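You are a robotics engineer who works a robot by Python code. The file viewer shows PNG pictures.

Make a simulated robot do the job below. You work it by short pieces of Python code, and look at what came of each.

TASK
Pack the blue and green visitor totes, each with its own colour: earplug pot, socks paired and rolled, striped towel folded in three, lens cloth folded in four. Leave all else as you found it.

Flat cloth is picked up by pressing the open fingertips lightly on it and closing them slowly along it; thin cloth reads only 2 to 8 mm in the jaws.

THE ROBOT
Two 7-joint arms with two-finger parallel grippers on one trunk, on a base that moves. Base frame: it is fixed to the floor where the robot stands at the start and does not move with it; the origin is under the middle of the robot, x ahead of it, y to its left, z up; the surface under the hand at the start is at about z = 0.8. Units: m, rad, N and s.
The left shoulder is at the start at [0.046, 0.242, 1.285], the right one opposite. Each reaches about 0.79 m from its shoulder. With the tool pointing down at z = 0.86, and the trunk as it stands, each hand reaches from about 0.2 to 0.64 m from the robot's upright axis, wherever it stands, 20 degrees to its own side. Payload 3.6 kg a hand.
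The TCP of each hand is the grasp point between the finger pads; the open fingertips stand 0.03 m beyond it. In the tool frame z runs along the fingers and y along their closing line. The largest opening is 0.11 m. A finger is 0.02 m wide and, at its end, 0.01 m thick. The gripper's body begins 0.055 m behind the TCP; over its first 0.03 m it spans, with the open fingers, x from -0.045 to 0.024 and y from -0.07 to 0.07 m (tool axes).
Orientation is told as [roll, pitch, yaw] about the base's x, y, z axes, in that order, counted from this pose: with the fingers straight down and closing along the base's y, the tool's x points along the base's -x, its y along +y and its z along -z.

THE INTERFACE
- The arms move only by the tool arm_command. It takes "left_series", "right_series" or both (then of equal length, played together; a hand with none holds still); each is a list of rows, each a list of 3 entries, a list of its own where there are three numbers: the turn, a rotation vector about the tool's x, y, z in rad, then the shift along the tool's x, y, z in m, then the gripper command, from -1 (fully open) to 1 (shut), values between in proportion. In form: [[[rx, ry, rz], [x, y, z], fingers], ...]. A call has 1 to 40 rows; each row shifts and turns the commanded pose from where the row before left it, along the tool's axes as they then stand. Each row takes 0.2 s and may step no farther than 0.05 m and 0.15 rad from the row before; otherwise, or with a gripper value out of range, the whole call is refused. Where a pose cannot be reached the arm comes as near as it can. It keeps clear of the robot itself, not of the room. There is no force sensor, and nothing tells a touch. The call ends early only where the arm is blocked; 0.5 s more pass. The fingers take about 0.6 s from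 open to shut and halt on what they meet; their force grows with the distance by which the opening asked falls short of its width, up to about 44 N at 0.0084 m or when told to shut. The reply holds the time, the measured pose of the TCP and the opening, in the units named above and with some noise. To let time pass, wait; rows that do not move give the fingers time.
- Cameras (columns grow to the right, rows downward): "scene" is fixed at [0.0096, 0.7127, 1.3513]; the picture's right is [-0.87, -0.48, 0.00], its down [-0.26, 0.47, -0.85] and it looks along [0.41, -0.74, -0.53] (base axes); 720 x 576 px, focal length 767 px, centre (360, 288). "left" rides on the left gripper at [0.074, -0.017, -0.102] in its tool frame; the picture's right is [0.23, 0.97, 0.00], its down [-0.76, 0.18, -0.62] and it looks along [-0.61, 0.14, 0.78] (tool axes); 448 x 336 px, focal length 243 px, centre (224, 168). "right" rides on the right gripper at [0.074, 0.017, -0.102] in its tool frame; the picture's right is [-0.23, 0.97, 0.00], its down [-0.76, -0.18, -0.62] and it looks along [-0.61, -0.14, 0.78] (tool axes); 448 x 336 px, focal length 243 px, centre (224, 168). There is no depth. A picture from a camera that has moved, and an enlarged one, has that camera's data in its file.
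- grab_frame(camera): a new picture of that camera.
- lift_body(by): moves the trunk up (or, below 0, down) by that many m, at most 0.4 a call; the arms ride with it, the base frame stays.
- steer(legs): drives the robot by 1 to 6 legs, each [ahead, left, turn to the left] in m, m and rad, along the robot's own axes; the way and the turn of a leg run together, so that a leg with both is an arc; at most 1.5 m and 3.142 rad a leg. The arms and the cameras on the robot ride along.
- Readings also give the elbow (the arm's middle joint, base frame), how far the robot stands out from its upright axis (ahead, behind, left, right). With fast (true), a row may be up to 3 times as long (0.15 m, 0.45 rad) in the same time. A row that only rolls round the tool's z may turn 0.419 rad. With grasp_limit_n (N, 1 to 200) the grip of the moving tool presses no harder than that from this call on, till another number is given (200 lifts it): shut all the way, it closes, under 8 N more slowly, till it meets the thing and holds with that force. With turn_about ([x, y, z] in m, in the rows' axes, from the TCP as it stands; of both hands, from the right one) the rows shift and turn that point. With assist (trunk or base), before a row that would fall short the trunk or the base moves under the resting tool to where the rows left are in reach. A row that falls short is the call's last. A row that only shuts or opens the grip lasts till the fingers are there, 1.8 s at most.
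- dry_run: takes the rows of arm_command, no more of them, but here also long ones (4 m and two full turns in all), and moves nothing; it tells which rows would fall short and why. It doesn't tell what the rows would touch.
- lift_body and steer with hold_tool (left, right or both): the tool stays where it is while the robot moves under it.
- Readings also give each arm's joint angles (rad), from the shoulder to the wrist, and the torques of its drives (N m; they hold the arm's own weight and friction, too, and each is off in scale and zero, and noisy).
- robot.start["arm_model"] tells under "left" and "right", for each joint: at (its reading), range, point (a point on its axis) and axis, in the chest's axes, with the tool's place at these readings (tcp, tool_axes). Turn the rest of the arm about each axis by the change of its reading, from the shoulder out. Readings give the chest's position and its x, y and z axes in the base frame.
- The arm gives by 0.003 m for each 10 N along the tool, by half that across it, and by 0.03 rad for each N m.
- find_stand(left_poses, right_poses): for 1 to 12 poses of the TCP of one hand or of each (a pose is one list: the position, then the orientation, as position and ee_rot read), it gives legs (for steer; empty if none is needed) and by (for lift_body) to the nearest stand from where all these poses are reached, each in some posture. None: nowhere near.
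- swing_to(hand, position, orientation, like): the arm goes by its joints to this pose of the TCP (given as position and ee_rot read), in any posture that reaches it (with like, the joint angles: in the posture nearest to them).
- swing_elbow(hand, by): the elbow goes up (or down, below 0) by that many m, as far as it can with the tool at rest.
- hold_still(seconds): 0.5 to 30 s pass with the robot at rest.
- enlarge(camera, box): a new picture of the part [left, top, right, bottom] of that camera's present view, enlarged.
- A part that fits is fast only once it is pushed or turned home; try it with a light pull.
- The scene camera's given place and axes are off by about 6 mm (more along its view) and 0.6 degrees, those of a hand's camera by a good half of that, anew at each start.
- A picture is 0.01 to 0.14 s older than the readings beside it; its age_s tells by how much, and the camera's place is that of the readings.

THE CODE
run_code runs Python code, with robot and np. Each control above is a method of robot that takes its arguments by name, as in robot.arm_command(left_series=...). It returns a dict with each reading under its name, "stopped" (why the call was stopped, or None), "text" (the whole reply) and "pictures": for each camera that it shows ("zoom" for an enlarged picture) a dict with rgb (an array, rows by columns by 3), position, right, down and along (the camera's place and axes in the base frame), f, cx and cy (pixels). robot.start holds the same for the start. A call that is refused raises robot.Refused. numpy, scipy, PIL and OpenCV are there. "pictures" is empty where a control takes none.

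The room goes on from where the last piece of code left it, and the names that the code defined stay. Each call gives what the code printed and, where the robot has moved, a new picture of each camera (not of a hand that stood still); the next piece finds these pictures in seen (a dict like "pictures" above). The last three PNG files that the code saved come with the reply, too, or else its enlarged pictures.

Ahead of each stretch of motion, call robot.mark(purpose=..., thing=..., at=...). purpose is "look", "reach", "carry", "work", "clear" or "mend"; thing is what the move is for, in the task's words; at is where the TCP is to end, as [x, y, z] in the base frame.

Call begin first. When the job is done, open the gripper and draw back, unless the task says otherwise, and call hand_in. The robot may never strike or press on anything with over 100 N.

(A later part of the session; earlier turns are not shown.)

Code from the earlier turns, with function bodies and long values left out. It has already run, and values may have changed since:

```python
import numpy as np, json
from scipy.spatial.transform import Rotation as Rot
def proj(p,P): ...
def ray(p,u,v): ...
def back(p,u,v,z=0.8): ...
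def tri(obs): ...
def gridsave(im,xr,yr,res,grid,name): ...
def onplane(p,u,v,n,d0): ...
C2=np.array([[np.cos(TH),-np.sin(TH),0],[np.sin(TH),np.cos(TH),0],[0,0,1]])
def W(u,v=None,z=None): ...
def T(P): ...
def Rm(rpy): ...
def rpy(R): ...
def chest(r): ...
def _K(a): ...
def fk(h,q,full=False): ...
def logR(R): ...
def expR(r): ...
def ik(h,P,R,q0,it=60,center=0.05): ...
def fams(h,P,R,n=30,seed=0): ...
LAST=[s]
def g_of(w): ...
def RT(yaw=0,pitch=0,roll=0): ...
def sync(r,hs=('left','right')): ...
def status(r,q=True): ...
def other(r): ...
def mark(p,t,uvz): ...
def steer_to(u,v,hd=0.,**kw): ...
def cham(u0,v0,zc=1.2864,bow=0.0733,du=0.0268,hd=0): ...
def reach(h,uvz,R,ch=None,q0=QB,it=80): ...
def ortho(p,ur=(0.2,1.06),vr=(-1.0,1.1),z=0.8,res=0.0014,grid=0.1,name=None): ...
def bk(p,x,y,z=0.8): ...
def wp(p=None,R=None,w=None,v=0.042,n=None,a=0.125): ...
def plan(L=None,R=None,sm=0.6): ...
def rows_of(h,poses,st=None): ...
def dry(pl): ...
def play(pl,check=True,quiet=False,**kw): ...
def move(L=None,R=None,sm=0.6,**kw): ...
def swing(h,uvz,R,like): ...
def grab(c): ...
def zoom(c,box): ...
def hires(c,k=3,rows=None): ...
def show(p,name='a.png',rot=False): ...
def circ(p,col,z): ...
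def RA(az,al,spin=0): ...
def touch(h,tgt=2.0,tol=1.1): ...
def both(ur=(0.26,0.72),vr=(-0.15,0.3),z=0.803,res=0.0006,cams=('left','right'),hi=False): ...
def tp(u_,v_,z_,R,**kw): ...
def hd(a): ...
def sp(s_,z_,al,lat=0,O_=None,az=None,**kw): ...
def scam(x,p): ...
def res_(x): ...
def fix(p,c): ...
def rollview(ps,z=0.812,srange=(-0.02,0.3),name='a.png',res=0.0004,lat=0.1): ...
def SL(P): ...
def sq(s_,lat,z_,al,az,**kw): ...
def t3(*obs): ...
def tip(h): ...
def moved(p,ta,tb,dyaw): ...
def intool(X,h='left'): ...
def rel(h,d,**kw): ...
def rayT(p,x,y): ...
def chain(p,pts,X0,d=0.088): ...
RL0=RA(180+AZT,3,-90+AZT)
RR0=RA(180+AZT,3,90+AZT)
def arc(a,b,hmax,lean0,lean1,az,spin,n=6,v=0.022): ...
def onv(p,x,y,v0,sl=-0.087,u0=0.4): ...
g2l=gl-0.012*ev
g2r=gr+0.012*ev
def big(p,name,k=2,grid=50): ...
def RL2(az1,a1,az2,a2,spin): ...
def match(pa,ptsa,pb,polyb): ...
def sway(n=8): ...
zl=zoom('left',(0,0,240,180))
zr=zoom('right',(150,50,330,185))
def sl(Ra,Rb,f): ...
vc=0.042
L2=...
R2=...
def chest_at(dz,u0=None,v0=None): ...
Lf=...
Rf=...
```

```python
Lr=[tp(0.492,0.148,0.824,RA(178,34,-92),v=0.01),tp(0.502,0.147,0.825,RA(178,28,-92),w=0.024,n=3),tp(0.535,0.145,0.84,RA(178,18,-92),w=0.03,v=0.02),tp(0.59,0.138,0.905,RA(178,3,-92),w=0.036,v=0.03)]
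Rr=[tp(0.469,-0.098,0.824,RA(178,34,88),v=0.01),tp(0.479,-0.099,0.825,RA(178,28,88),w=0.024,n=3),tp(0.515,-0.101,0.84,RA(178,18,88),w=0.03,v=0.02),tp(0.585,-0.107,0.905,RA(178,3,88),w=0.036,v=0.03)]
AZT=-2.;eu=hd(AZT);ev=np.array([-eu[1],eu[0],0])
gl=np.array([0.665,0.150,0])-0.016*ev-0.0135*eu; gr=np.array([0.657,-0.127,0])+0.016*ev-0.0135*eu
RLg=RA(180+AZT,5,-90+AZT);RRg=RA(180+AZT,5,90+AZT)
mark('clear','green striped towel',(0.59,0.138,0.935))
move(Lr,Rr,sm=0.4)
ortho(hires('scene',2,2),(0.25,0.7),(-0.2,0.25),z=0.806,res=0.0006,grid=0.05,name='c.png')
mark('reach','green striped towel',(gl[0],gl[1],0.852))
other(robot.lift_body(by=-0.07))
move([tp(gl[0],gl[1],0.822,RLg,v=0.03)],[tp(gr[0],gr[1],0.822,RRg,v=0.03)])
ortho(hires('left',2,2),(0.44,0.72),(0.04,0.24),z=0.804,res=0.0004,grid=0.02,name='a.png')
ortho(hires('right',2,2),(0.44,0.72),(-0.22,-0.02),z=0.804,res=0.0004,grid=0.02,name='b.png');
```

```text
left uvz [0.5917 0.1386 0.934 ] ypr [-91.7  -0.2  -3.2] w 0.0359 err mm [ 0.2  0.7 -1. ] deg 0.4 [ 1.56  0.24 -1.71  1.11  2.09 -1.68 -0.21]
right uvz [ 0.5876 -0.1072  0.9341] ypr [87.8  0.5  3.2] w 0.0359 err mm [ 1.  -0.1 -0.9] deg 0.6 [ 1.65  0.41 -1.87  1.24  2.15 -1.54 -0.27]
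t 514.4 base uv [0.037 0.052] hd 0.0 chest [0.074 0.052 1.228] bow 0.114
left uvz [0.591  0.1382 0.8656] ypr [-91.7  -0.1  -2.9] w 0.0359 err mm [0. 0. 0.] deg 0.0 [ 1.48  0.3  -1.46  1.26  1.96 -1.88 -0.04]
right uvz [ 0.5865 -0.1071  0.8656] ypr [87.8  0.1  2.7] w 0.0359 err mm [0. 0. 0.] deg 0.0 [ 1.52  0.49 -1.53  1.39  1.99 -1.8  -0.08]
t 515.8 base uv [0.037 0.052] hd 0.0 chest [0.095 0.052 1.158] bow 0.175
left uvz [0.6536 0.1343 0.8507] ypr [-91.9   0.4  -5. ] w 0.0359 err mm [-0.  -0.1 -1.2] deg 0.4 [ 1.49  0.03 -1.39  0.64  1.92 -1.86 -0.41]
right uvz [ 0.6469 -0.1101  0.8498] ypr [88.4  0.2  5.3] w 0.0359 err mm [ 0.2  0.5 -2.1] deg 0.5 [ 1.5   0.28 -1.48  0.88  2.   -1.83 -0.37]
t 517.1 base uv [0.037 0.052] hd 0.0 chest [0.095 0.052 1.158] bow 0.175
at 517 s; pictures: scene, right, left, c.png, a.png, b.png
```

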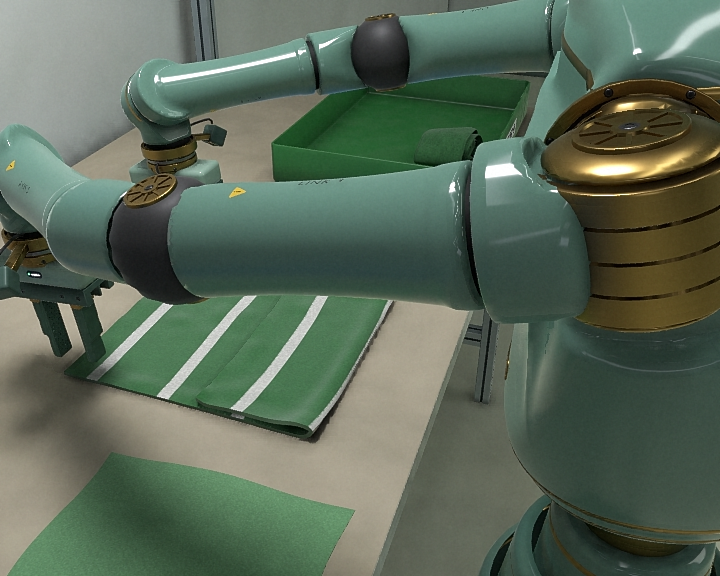

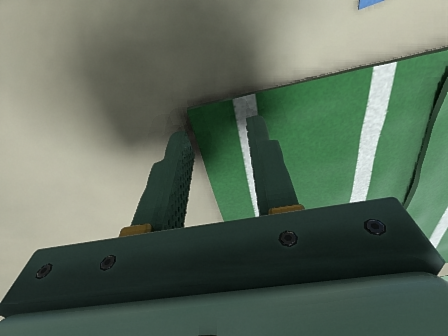

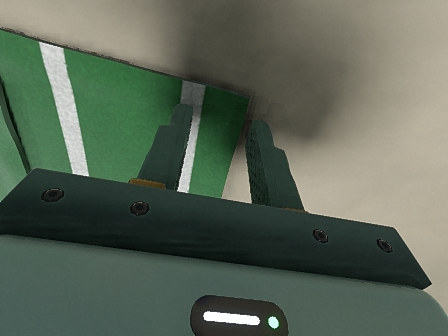

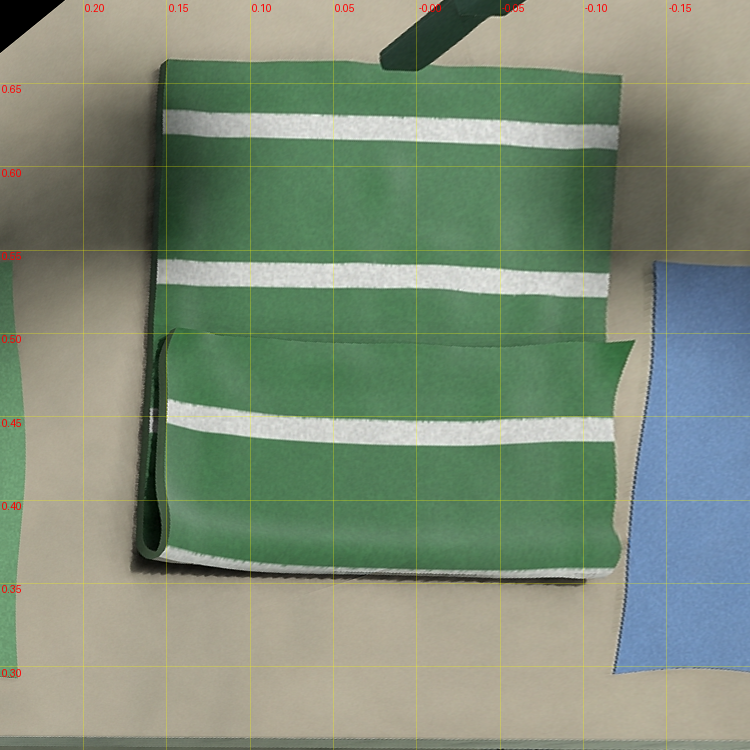

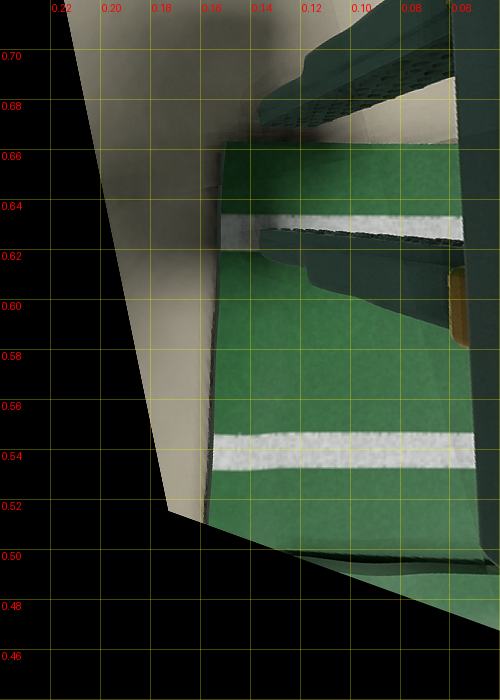

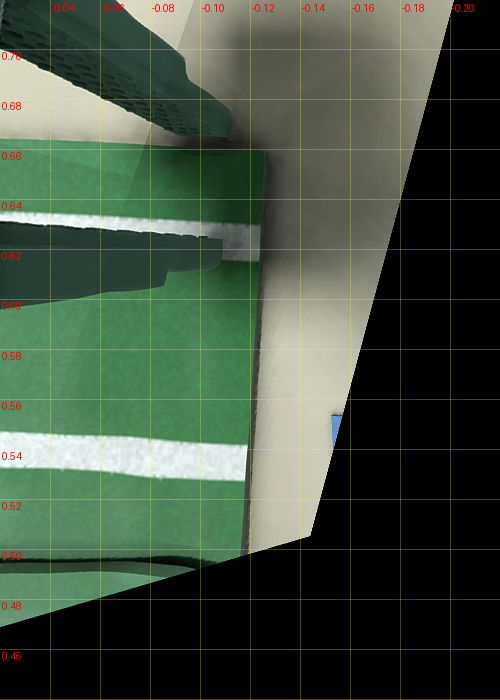

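```python
gr=gr+0.002*eu
mark('reach','green striped towel',(gl[0],gl[1],0.831))
move([tp(gl[0],gl[1],0.801,RLg,v=0.012)],[tp(gr[0],gr[1],0.801,RRg,v=0.012)],sm=0.3)
tL,tR=touch('left'),touch('right');print(tL,tR)
assert 0.7<tL<4 and 0.7<tR<4
g2l=gl-0.015*eu;g2r=gr-0.015*eu
RL0=RA(180+AZT,3,-90+AZT);RR0=RA(180+AZT,3,90+AZT)
move([tp(g2l[0],g2l[1],0.801+(tL-2)*0.001,RL0,w=0,n=6)],[tp(g2r[0],g2r[1],0.801+(tR-2)*0.001,RR0,w=0,n=6)],sm=0,grasp_limit_n=25)
show(zoom('left',(160,60,300,170)),'a.png');show(zoom('right',(150,60,290,170)),'b.png')
```

```text
left uvz [0.6538 0.1347 0.8315] ypr [-91.9   0.3  -4.8] w 0.0359 err mm [0.3 0.3 0.6] deg 0.4 [ 1.46  0.   -1.39  0.57  1.88 -1.81 -0.48]
right uvz [ 0.6481 -0.1103  0.832 ] ypr [88.4  0.1  5. ] w 0.0356 err mm [-0.6  0.4  1.1] deg 0.4 [ 1.47  0.25 -1.47  0.83  1.96 -1.79 -0.42]
t 518.0 base uv [0.037 0.052] hd 0.0 chest [0.094 0.052 1.158] bow 0.174
0.6141590572477096 1.1141590572476545
Traceback (most recent call last):
  File "code154", line 5, in <module>
    assert 0.7<tL<4 and 0.7<tR<4
           ^^^^^^^^^^^^^^^^^^^^^
AssertionError
at 518 s; pictures: scene, right, left
```

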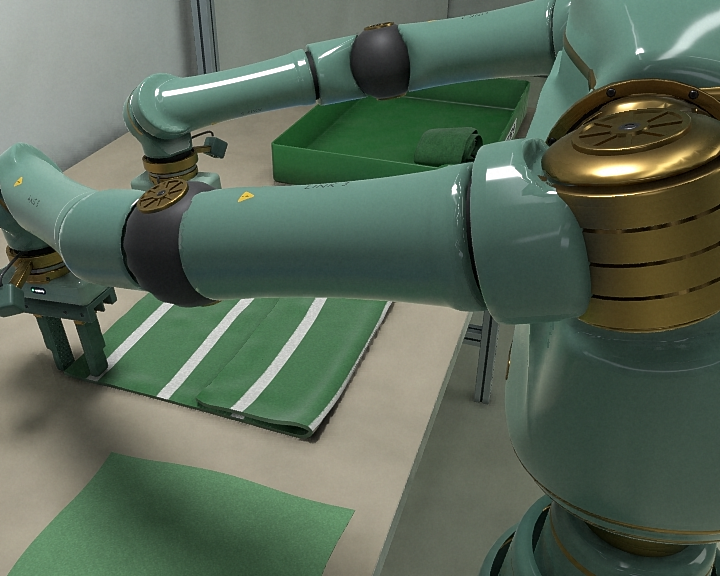

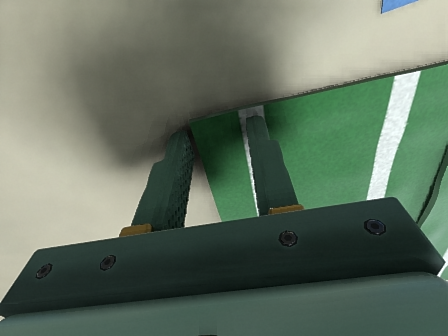

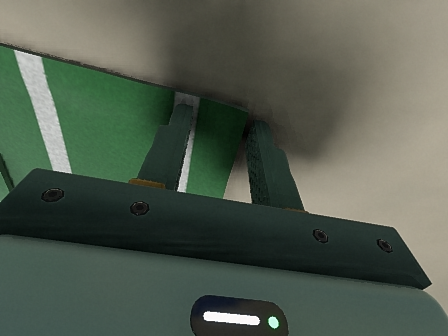

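```python
g2l=gl-0.015*eu;g2r=gr-0.015*eu
RL0=RA(180+AZT,3,-90+AZT);RR0=RA(180+AZT,3,90+AZT)
move([tp(gl[0]-0.0025,gl[1],0.7998,RLg,w=0.031,n=1),tp(g2l[0],g2l[1],0.7998,RL0,w=0,n=5)],[tp(gr[0]-0.0025,gr[1],0.8003,RRg,w=0.031,n=1),tp(g2r[0],g2r[1],0.8003,RR0,w=0,n=5)],sm=0,grasp_limit_n=25)
show(zoom('left',(160,60,300,170)),'a.png');show(zoom('right',(150,60,290,170)),'b.png')
```

```text
left uvz [0.6383 0.1342 0.8314] ypr [-92.3  -0.   -3.1] w 0.0042 err mm [ 0.8 -0.8  1.6] deg 0.3 [ 1.44  0.11 -1.41  0.83  1.86 -1.81 -0.34]
right uvz [ 0.6335 -0.109   0.8318] ypr [88.4 -0.   3.3] w 0.0042 err mm [0.8 1.2 1.5] deg 0.5 [ 1.46  0.33 -1.49  1.01  1.93 -1.76 -0.32]
t 519.5 base uv [0.037 0.052] hd 0.0 chest [0.095 0.052 1.158] bow 0.174
at 520 s; pictures: scene, right, left, a.png, b.png
```

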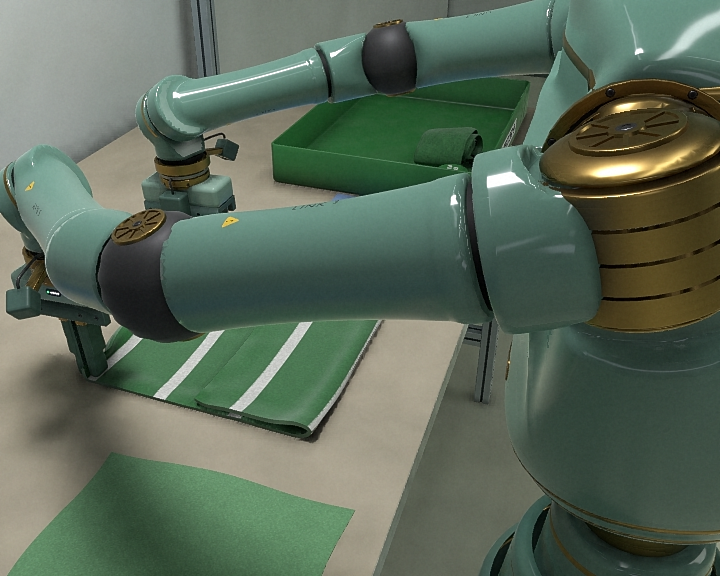

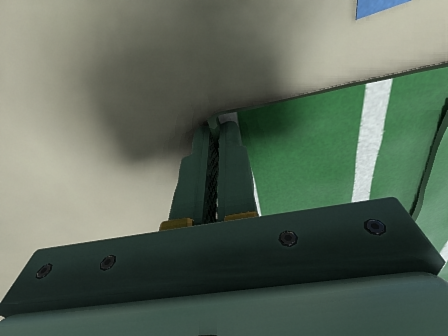

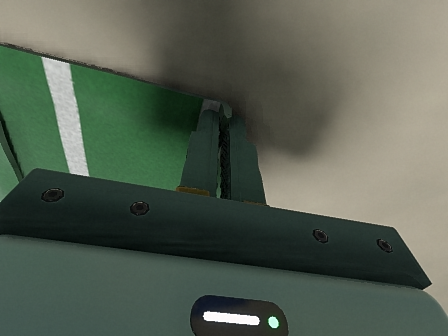

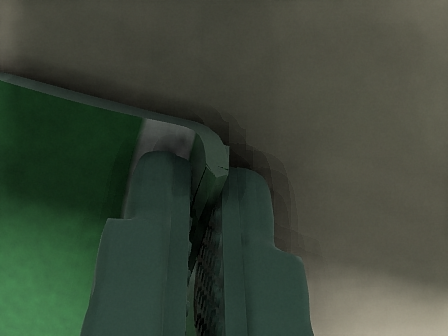

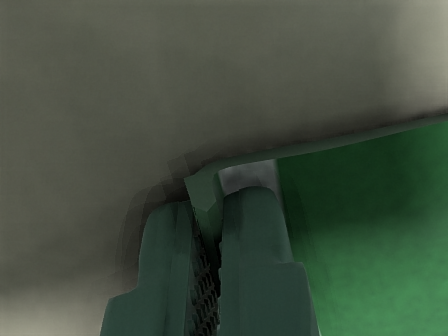

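```python
La=arc(tip('left'),(0.389,0.144,0.826),0.078,-3,28,AZT,-90+AZT)
Ra=arc(tip('right'),(0.386,-0.099,0.826),0.078,-3,28,AZT,90+AZT)
print(dry(plan(La,Ra)))
mark('work','green striped towel',(0.375,0.144,0.852))
move(La,Ra)
print(T(LAST[0]['right_elbow']),T(LAST[0]['left_elbow']))
zl=zoom('left',(150,50,360,170));zr=zoom('right',(90,50,330,170));show(zl,'a.png');show(zr,'b.png')
```

```text
right hand would fall short: row 15, 16 (row 15: joint 4 at its end (1 is at the shoulder); short by 0.009 m and 0.017 rad; the last pose is in reach with the trunk moved by 0.05 m; with assist the robot looks for a place from which the rows are in reach)
Traceback (most recent call last):
  File "code156", line 5, in <module>
    move(La,Ra)
    ~~~~^^^^^^^
  File "code9", line 58, in move
    def move(L=None,R=None,sm=0.6,**kw): return play(plan(L,R,sm),**kw)
                                                ~~~~^^^^^^^^^^^^^^^^^^^
  File "code9", line 48, in play
    if 'would fall short' in t: raise RuntimeError(t)
                                ^^^^^^^^^^^^^^^^^^^^^
RuntimeError: right hand would fall short: row 15, 16 (row 15: joint 4 at its end (1 is at the shoulder); short by 0.009 m and 0.017 rad; the last pose is in reach with the trunk moved by 0.05 m; with assist the robot looks for a place from which the rows are in reach)
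at 520 s; pictures: scene
```

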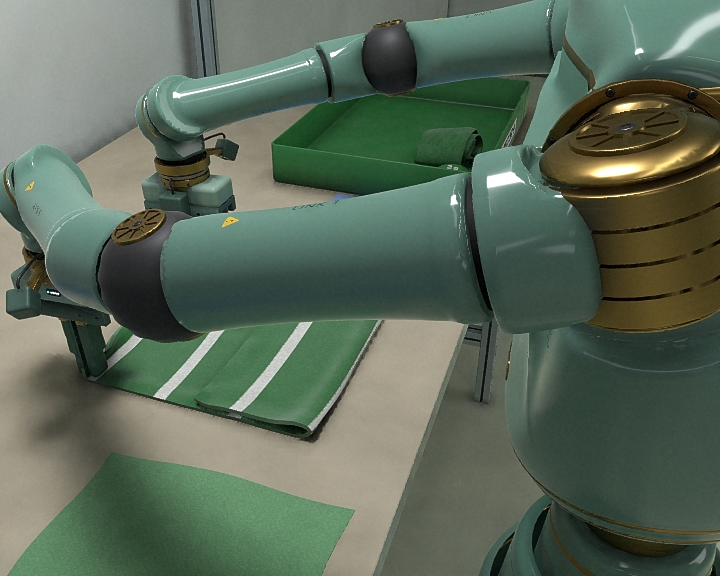

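```python
La=arc(tip('left'),(0.389,0.144,0.826),0.078,-3,20,AZT,-90+AZT)
Ra=arc(tip('right'),(0.386,-0.099,0.826),0.078,-3,20,AZT,90+AZT)
Lr=[tp(0.382,0.144,0.826,RA(AZT,12,-90+AZT),w=0.022,n=3),tp(0.350,0.146,0.828,RA(AZT,3,-90+AZT),v=0.014),tp(0.350,0.146,0.856,RA(AZT,2,-80+AZT),n=2),
    tp(0.398,0.144,0.856,RA(-90+AZT,12,AZT),w=0.042,a=0.135)]
Rr=[tp(0.379,-0.099,0.826,RA(AZT,12,90+AZT),w=0.022,n=3),tp(0.347,-0.098,0.828,RA(AZT,3,90+AZT),v=0.014),tp(0.347,-0.098,0.856,RA(AZT,2,80+AZT),n=2),
    tp(0.395,-0.099,0.856,RA(90+AZT,12,AZT),w=0.042,a=0.135)]
print(dry(plan(La,Ra)));print(dry(plan(La+Lr,Ra+Rr)))
```

```text
every row is in reach
every row is in reach
at 520 s; pictures: scene
```

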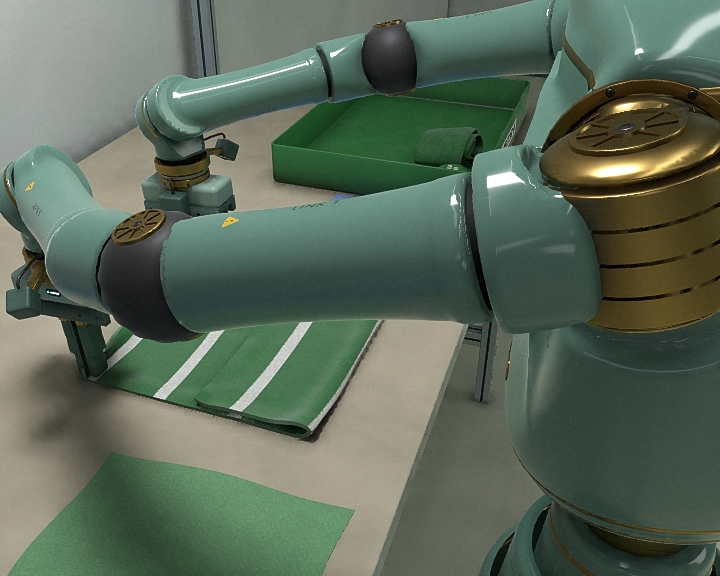

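```python
mark('work','green striped towel',(0.379,0.144,0.854))
move(La,Ra)
print(T(LAST[0]['right_elbow']),T(LAST[0]['left_elbow']))
zl=zoom('left',(150,50,360,170));zr=zoom('right',(90,50,330,170));show(zl,'a.png');show(zr,'b.png')
```

```text
left uvz [0.3792 0.1444 0.8535] ypr [-92.1  -0.   19.9] w 0.0042 err mm [ 0.4  0.1 -0.7] deg 0.1 [ 1.44  0.53 -1.8   2.39  1.42 -1.97  0.95]
right uvz [ 0.3759 -0.0992  0.8533] ypr [ 88.3   0.3 -19.6] w 0.0042 err mm [ 0.2 -0.6 -0.9] deg 0.6 [ 1.43  0.75 -1.81  2.48  1.35 -1.9   0.87]
t 523.4 base uv [0.037 0.052] hd 0.0 chest [0.095 0.052 1.158] bow 0.175
[ 0.3457 -0.3828  1.0711] [0.3831 0.4259 1.0629]
at 523 s; pictures: scene, right, left, a.png, b.png
```

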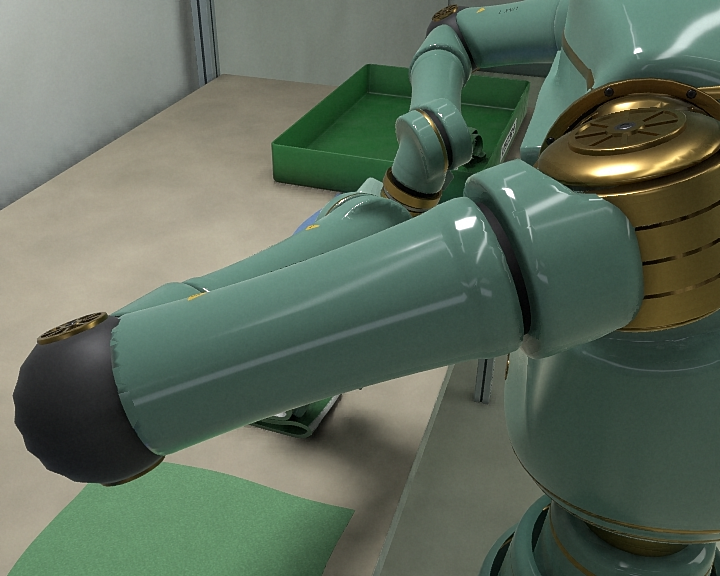

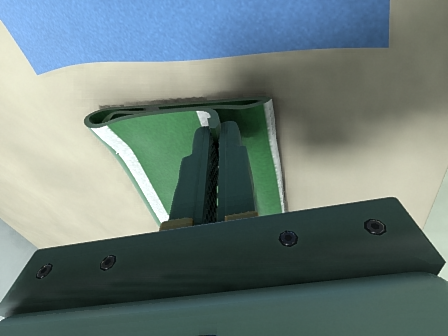

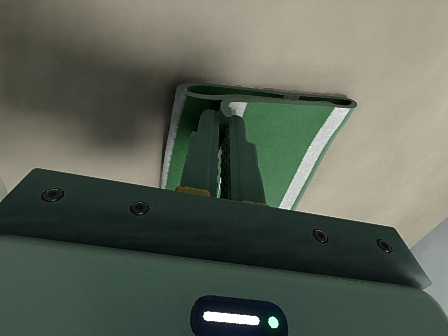

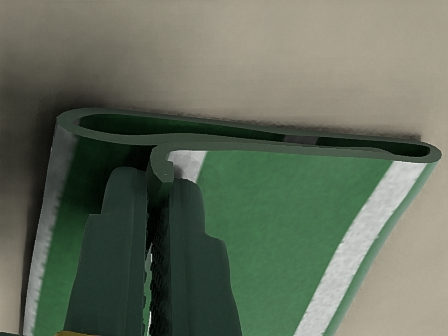

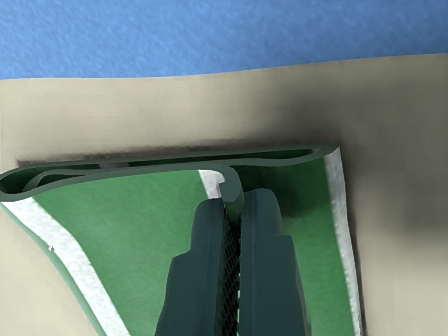

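```python
Lr=[tp(0.378,0.1445,0.827,RA(AZT,15,-90+AZT),v=0.008),tp(0.371,0.1445,0.828,RA(AZT,10,-90+AZT),w=0.022,n=3),tp(0.342,0.146,0.830,RA(AZT,2,-90+AZT),v=0.014),tp(0.342,0.146,0.858,RA(AZT,0,-80+AZT),n=2),
    tp(0.396,0.144,0.856,RA(-90+AZT,12,AZT),w=0.042,a=0.135)]
Rr=[tp(0.375,-0.0985,0.826,RA(AZT,15,90+AZT),v=0.008),tp(0.368,-0.0985,0.826,RA(AZT,10,90+AZT),w=0.022,n=3),tp(0.339,-0.098,0.828,RA(AZT,2,90+AZT),v=0.014),tp(0.341,-0.098,0.856,RA(AZT,0,80+AZT),n=2),
    tp(0.393,-0.099,0.856,RA(90+AZT,12,AZT),w=0.042,a=0.135)]
mark('reach','green striped towel',(0.396,0.150,0.885))
move(Lr,Rr,sm=0.4)
ortho(hires('left',2,2),(0.30,0.54),(0.0,0.24),z=0.812,res=0.0004,grid=0.02,name='a.png')
ortho(hires('right',2,2),(0.30,0.54),(-0.18,0.06),z=0.812,res=0.0004,grid=0.02,name='b.png');
```

```text
left uvz [0.3969 0.1504 0.8842] ypr [ -2.1  -0.  -12. ] w 0.0421 err mm [ 0.7  0.2 -1.1] deg 0.1 [ 1.54  0.72 -1.66  2.25  1.76 -1.52  1.96]
right uvz [ 0.3938 -0.1058  0.8845] ypr [-1.9 -0.4 12.2] w 0.0421 err mm [ 1.  -0.6 -0.8] deg 0.5 [ 1.56  0.93 -1.69  2.31  1.77 -1.48  1.86]
t 528.1 base uv [0.037 0.052] hd 0.0 chest [0.095 0.052 1.159] bow 0.174
at 528 s; pictures: scene, right, left, a.png, b.png
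```

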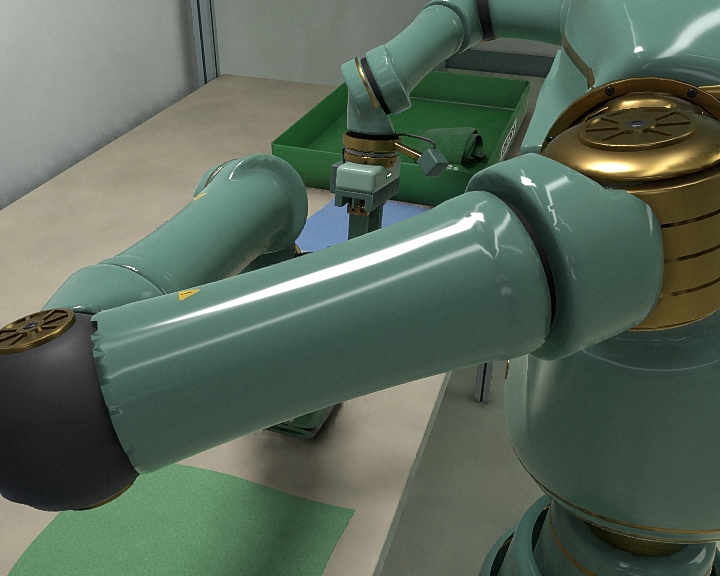

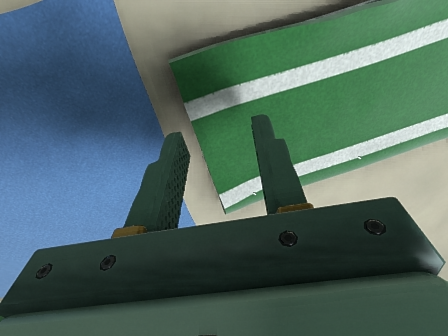

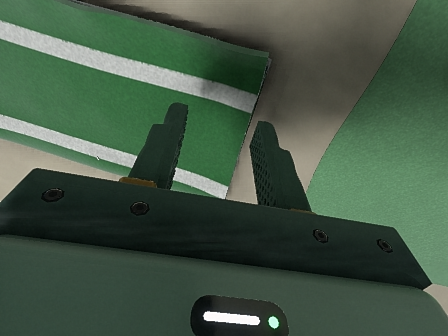

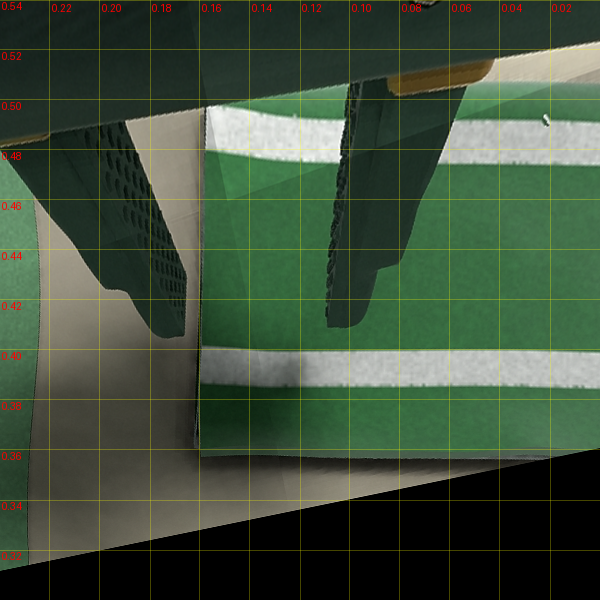

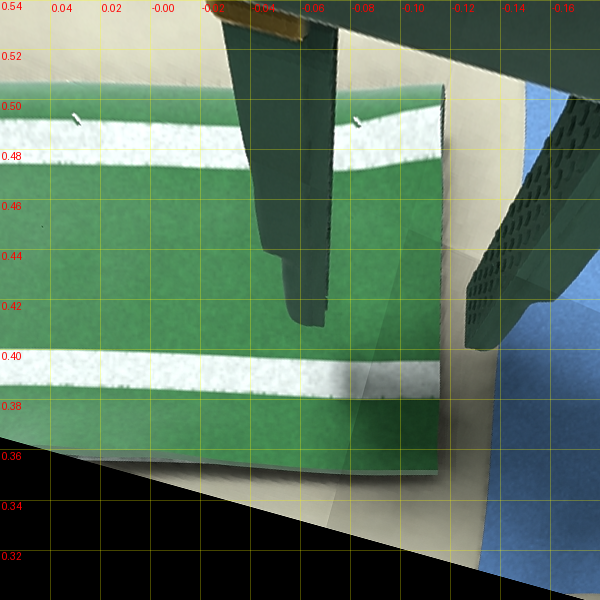

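```python
AZP=-1.
eu=hd(AZP);ev=np.array([-eu[1],eu[0],0])
gl=np.array([0.403,0.1445,0]);gr=np.array([0.399,-0.0995,0])
RLp=RA(-90+AZP,14,AZP);RRp=RA(90+AZP,14,AZP)
mark('reach','green striped towel',(0.403,0.152,0.835))
move([tp(gl[0],gl[1],0.828,RLp,v=0.02),tp(gl[0],gl[1],0.8058,RLp,v=0.01)],[tp(gr[0],gr[1],0.828,RRp,v=0.02),tp(gr[0],gr[1],0.8058,RRp,v=0.01)],sm=0.3)
show(zoom('left',(160,60,300,170)),'a.png');show(zoom('right',(150,60,290,170)),'b.png')
```

```text
left uvz [0.4031 0.1518 0.8361] ypr [ -1.4   0.1 -13.8] w 0.0421 err mm [0.  0.1 1.2] deg 0.4 [ 1.4   0.73 -1.68  2.16  1.6  -1.43  1.86]
right uvz [ 0.399  -0.1071  0.8363] ypr [-0.6 -0.3 14. ] w 0.0419 err mm [ 0.2 -0.4  1.4] deg 0.5 [ 1.42  0.92 -1.7   2.22  1.62 -1.36  1.73]
t 529.4 base uv [0.037 0.052] hd 0.0 chest [0.094 0.052 1.159] bow 0.173
at 529 s; pictures: scene, right, left, a.png, b.png
```

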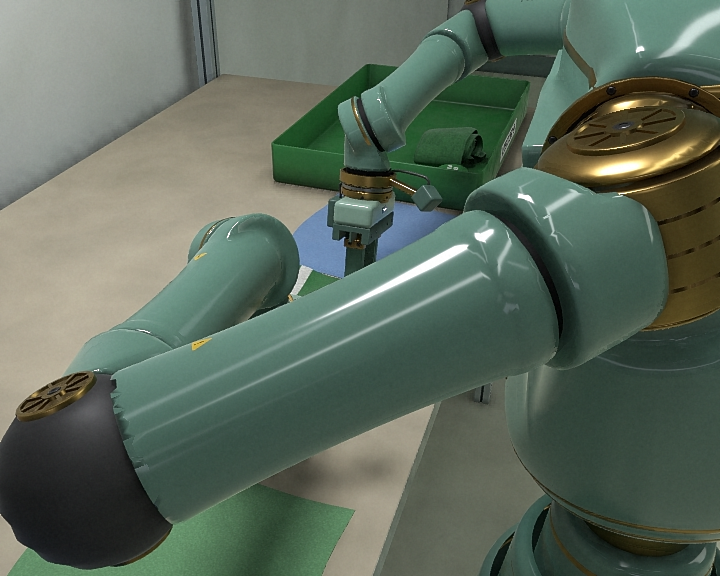

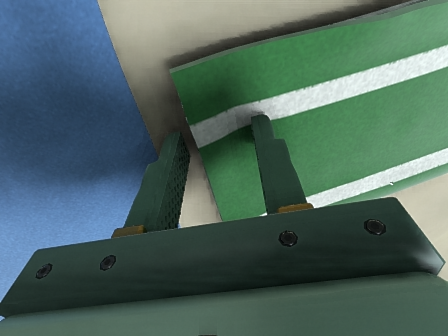

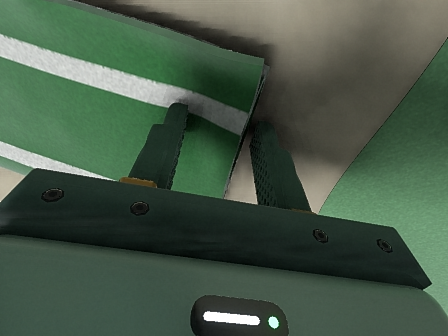

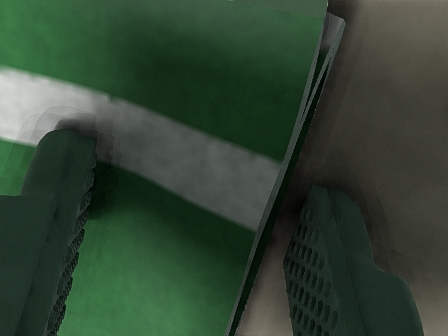

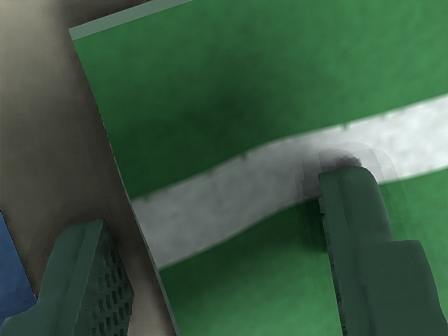

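```python
g2l=gl-0.012*ev;g2r=gr+0.012*ev
RLq=RA(-90+AZP,20,AZP);RRq=RA(90+AZP,20,AZP)
move([tp(g2l[0],g2l[1],0.8050,RLq,w=0.018,n=5),wp(w=0,n=2)],[tp(g2r[0],g2r[1],0.8050,RRq,w=0.018,n=5),wp(w=0,n=2)],sm=0,grasp_limit_n=35)
show(zoom('left',(140,40,320,170)),'a.png');show(zoom('right',(130,40,310,170)),'b.png')
```

```text
left uvz [0.4028 0.1429 0.8341] ypr [ -1.    0.2 -20.5] w 0.012 err mm [-0.2  0.2  0.9] deg 0.6 [ 1.34  0.77 -1.63  2.17  1.55 -1.3   1.77]
right uvz [ 0.3989 -0.097   0.8359] ypr [-0.5 -0.1 20.4] w 0.006 err mm [-0.2  0.7  2.7] deg 0.6 [ 1.36  0.96 -1.66  2.22  1.59 -1.23  1.62]
t 531.8 base uv [0.037 0.052] hd 0.0 chest [0.094 0.052 1.159] bow 0.173
at 532 s; pictures: scene, right, left, a.png, b.png
```

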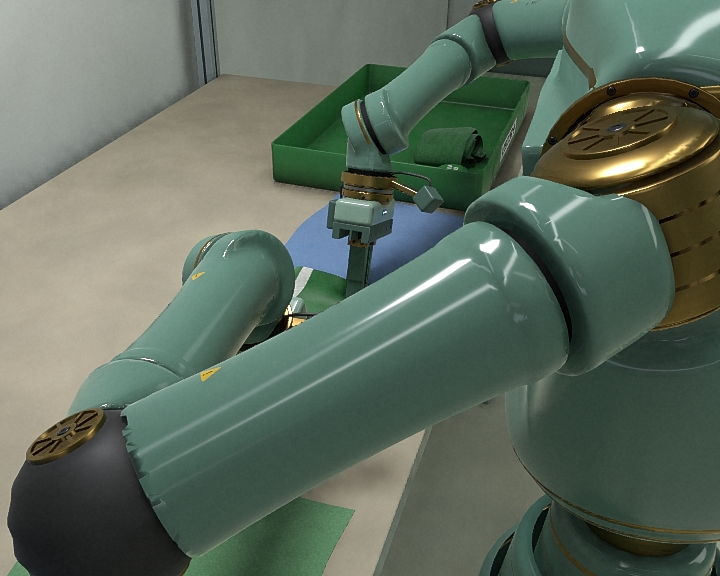

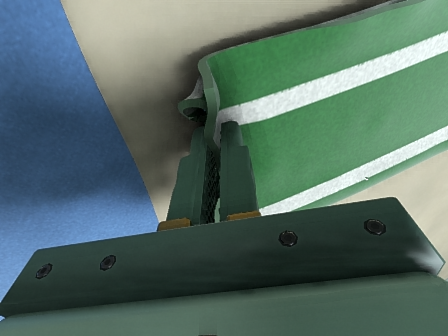

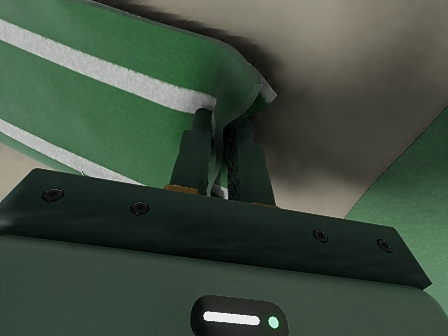

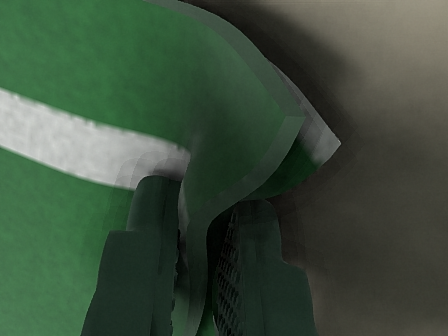

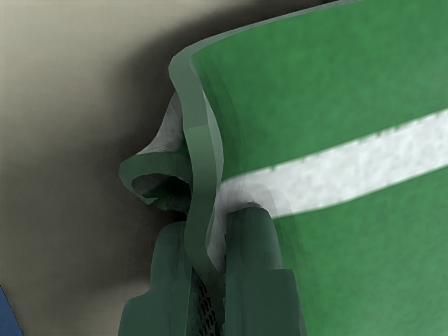

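```python
tl=tip('left');tr=tip('right');print(tl,tr)
mark('carry','green striped towel',(0.43,0.14,0.89))
Lc=[tp(tl[0]+0.008,tl[1]+0.001,0.83,RA(-90,18,-1),v=0.01),tp(0.425,0.133,0.865,RA(-90,15,-1),v=0.015)]
Rc=[tp(tr[0]+0.008,tr[1]-0.001,0.83,RA(90,18,-1),v=0.01),tp(0.422,-0.090,0.865,RA(90,15,-1),v=0.015)]
move(Lc,Rc,sm=0.4)
show(zoom('left',(140,40,320,170)),'a.png');show(zoom('right',(130,40,310,170)),'b.png');show(zoom('scene',(260,230,420,358)),'c.png')
```

```text
[0.4028 0.1325 0.805 ] [ 0.3992 -0.0875  0.805 ]
left uvz [0.4248 0.1412 0.893 ] ypr [ -1.    0.2 -15. ] w 0.012 err mm [-0.2  0.4 -1. ] deg 0.1 [ 1.54  0.7  -1.62  2.16  1.8  -1.48  1.87]
right uvz [ 0.422  -0.0974  0.8931] ypr [-0.7 -0.7 15. ] w 0.0057 err mm [ 0.   0.4 -0.9] deg 0.5 [ 1.56  0.9  -1.64  2.21  1.84 -1.44  1.74]
t 533.7 base uv [0.037 0.052] hd 0.0 chest [0.095 0.052 1.159] bow 0.174
at 534 s; pictures: scene, right, left, a.png, b.png, c.png
```

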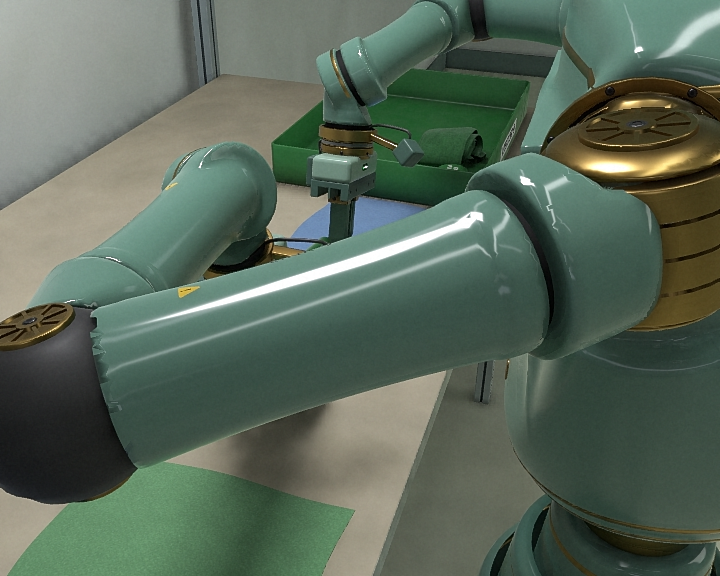

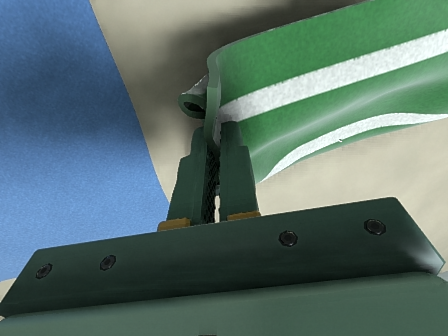

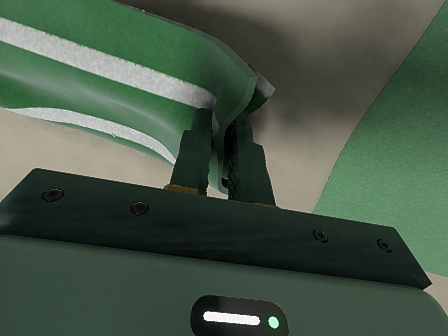

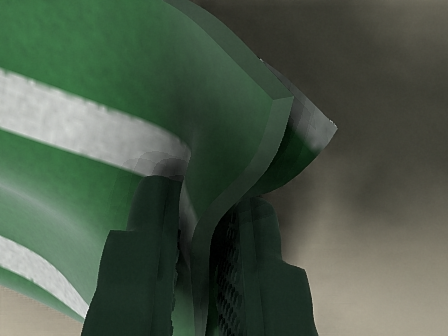

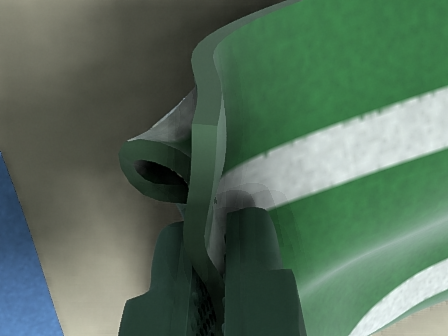

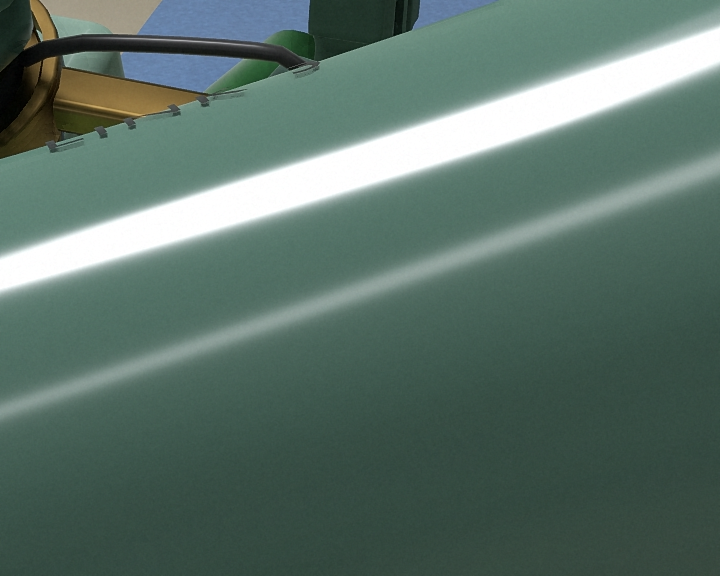

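```python
RLc=RA(-90,12,0);RRc=RA(90,12,0)
mark('carry','green striped towel',(0.545,-0.53,1.055))
other(robot.lift_body(by=0.12))
move([tp(0.545,0.058,1.025,RLc,v=0.028)],[tp(0.545,-0.165,1.025,RRc,v=0.028)])
steer_to(0.035,-0.55)
print(tip('left'),tip('right'))
pl_=hires('left',2,2);pr_=hires('right',2,2)
ortho(pl_,(0.35,0.8),(-1.0,-0.35),z=0.87,res=0.001,grid=0.05,name='a.png');ortho(pr_,(0.35,0.8),(-1.0,-0.35),z=0.87,res=0.001,grid=0.05,name='b.png');
show(zoom('scene',(260,0,560,240)),'c.png')
```

```text
left uvz [0.4256 0.1413 1.0122] ypr [ -1.1   0.5 -15. ] w 0.012 err mm [0. 0. 0.] deg 0.0 [ 1.51  0.67 -1.68  2.03  1.84 -1.4   1.74]
right uvz [ 0.423  -0.0978  1.0118] ypr [-0.7 -0.3 15.2] w 0.0057 err mm [0. 0. 0.] deg 0.0 [ 1.45  0.86 -1.61  2.08  1.87 -1.44  1.64]
t 535.8 base uv [0.037 0.052] hd 0.0 chest [0.061 0.052 1.279] bow 0.079
left uvz [0.5445 0.0632 1.055 ] ypr [ -0.1  -0.2 -12.2] w 0.012 err mm [-0.5 -1.   0.7] deg 0.3 [ 1.6   0.27 -1.62  1.36  2.1  -1.57  1.55]
right uvz [ 0.5448 -0.1714  1.0553] ypr [-0.1 -0.4 12. ] w 0.0055 err mm [-0.2 -0.2  1. ] deg 0.4 [ 1.56  0.78 -1.55  1.56  2.16 -1.66  1.26]
t 537.7 base uv [0.037 0.052] hd 0.0 chest [0.06  0.052 1.279] bow 0.078
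left uvz [ 0.5441 -0.5367  1.0547] ypr [  0.7  -0.2 -12.2] w 0.012 err mm [0. 0. 0.] deg 0.0 [ 1.6   0.27 -1.62  1.37  2.1  -1.57  1.55]
right uvz [ 0.5476 -0.7711  1.0551] ypr [ 0.6 -0.3 12. ] w 0.0052 err mm [0. 0. 0.] deg 0.0 [ 1.56  0.78 -1.55  1.56  2.16 -1.66  1.26]
t 542.1 base uv [ 0.029 -0.554] hd 0.015 chest [ 0.061 -0.555  1.279] bow 0.078
[ 0.5441 -0.543   1.0254] [ 0.5474 -0.7649  1.0258]
at 542 s; pictures: scene, right, left, a.png, b.png, c.png
```

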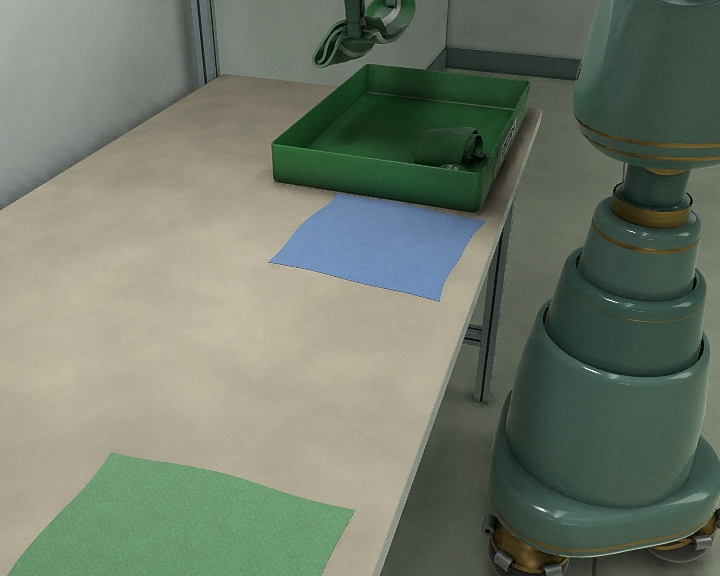

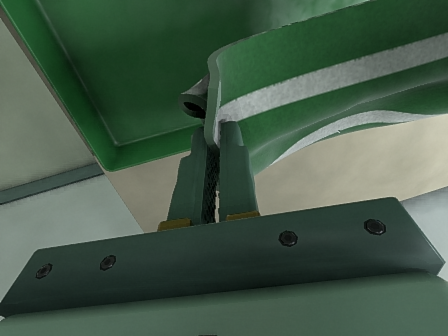

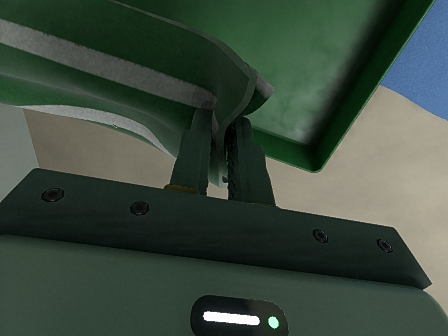

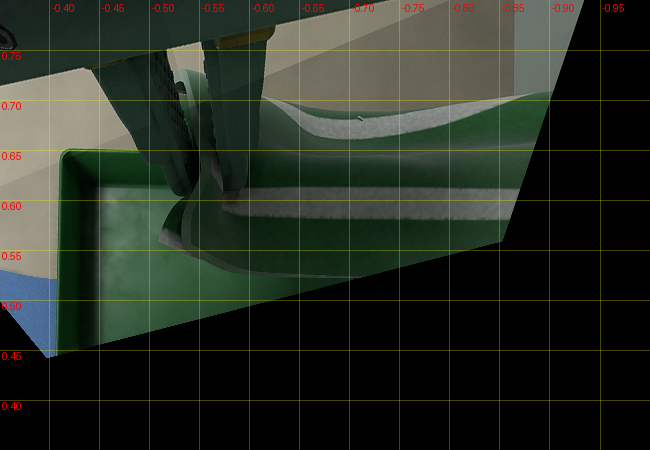

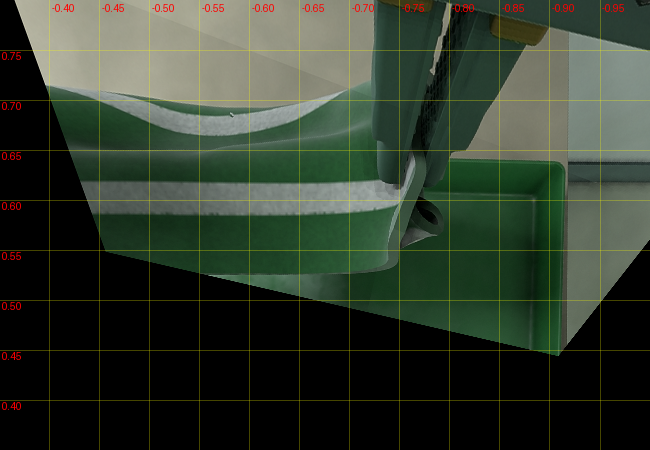

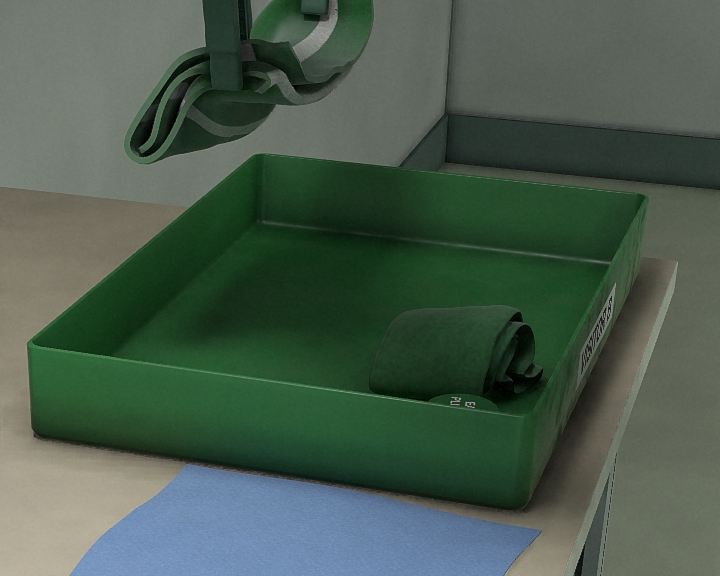

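```python
vc=-0.655
RLc=RA(-90,12,-1);RRc=RA(90,12,-1)
mark('carry','green striped towel',(0.517,vc+0.119,0.845))
Lc=[tp(0.541,vc+0.113,0.93,RLc,v=0.03),tp(0.535,vc+0.113,0.865,RLc,v=0.02),tp(0.517,vc+0.113,0.816,RLc,v=0.014)]
Rc=[tp(0.537,vc-0.113,0.93,RRc,v=0.03),tp(0.531,vc-0.113,0.865,RRc,v=0.02),tp(0.512,vc-0.113,0.816,RRc,v=0.014)]
move(Lc,Rc)
show(zoom('scene',(260,0,560,240)),'c.png')
```

```text
left uvz [ 0.517  -0.5351  0.846 ] ypr [ -0.9   0.3 -12.1] w 0.012 err mm [0.  0.6 0.7] deg 0.1 [ 1.2   0.19 -1.69  1.15  1.69 -1.22  1.31]
right uvz [ 0.5124 -0.7734  0.8468] ypr [-0.6 -0.  12. ] w 0.0047 err mm [0.4 0.8 1.5] deg 0.4 [ 1.13  0.72 -1.57  1.41  1.73 -1.22  1.04]
t 544.8 base uv [ 0.029 -0.554] hd 0.015 chest [ 0.06  -0.554  1.279] bow 0.078
at 545 s; pictures: scene, right, left, c.png
```

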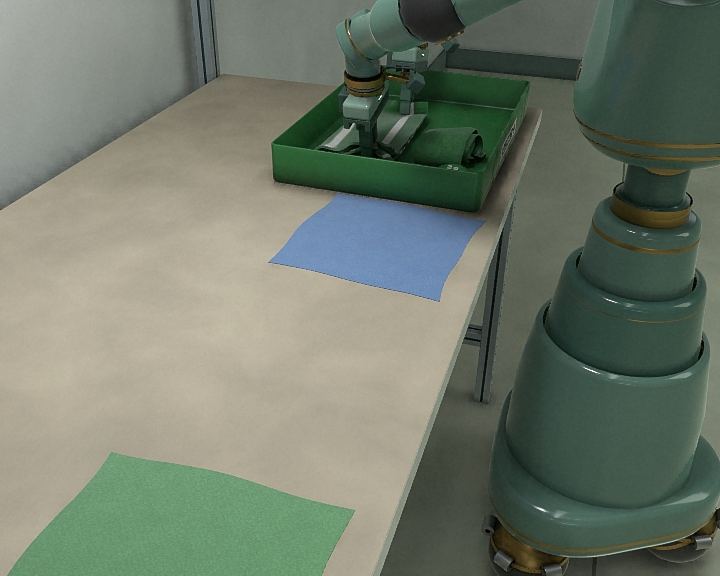

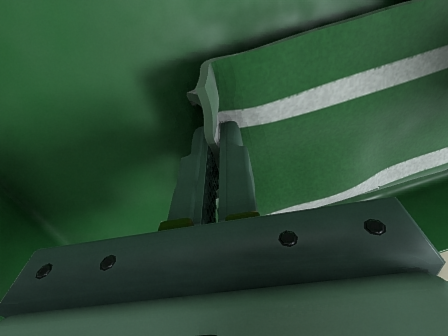

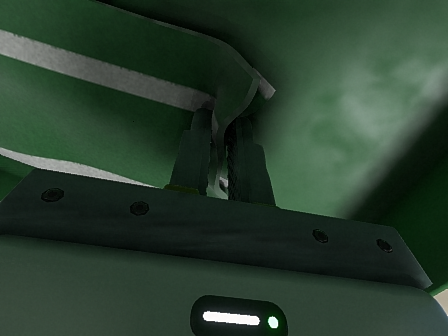

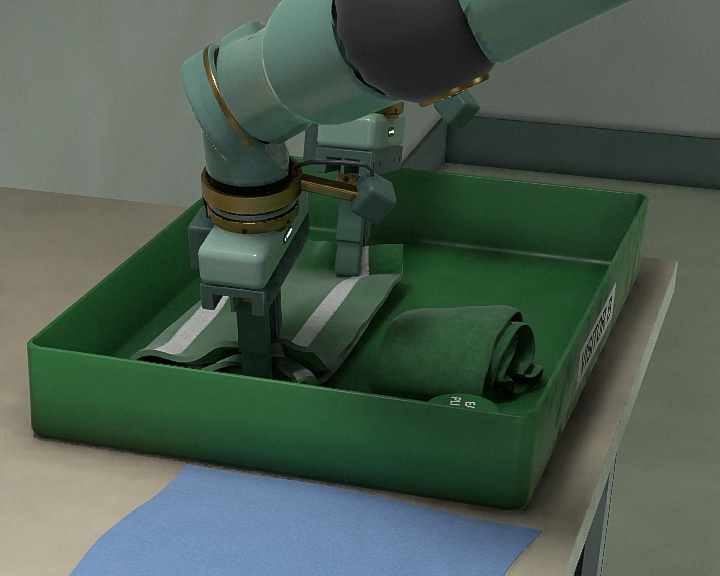

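```python
mark('clear','green striped towel',(0.47,vc+0.15,0.98))
Lc=[tp(0.517,vc+0.125,0.819,RA(-90,8,-1),w=0.034,n=3),tp(0.517,vc+0.170,0.823,RA(-90,3,-1),v=0.016),tp(0.51,vc+0.170,0.89,RT(0),v=0.03),tp(0.47,vc+0.15,0.95,RT(0),w=0.036)]
Rc=[tp(0.512,vc-0.125,0.820,RA(90,8,-1),w=0.034,n=3),tp(0.512,vc-0.170,0.823,RA(90,3,-1),v=0.016),tp(0.505,vc-0.170,0.89,RT(0),v=0.03),tp(0.47,vc-0.15,0.95,RT(0),w=0.036)]
move(Lc,Rc,sm=0.4)
pl_=hires('left',2,2);pr_=hires('right',2,2)
ortho(pl_,(0.38,0.68),(-0.9,-0.42),z=0.815,res=0.0006,grid=0.05,name='a.png');ortho(pr_,(0.38,0.68),(-0.9,-0.42),z=0.815,res=0.0006,grid=0.05,name='b.png');
show(zoom('scene',(300,70,460,198)),'c.png')
```

```text
left uvz [ 0.4694 -0.5041  0.9803] ypr [-0.1 -0.  -0.1] w 0.0364 err mm [-0.6  0.9  0.3] deg 0.2 [ 1.56  0.32 -1.79  1.66  1.92 -1.58  1.82]
right uvz [ 0.4703 -0.805   0.9803] ypr [ 0.1 -0.  -0.1] w 0.0361 err mm [0.3 0.  0.3] deg 0.1 [ 1.45  0.92 -1.66  1.88  1.87 -1.64  1.48]
t 548.0 base uv [ 0.029 -0.554] hd 0.015 chest [ 0.061 -0.554  1.279] bow 0.078
at 548 s; pictures: scene, right, left, a.png, b.png, c.png
```

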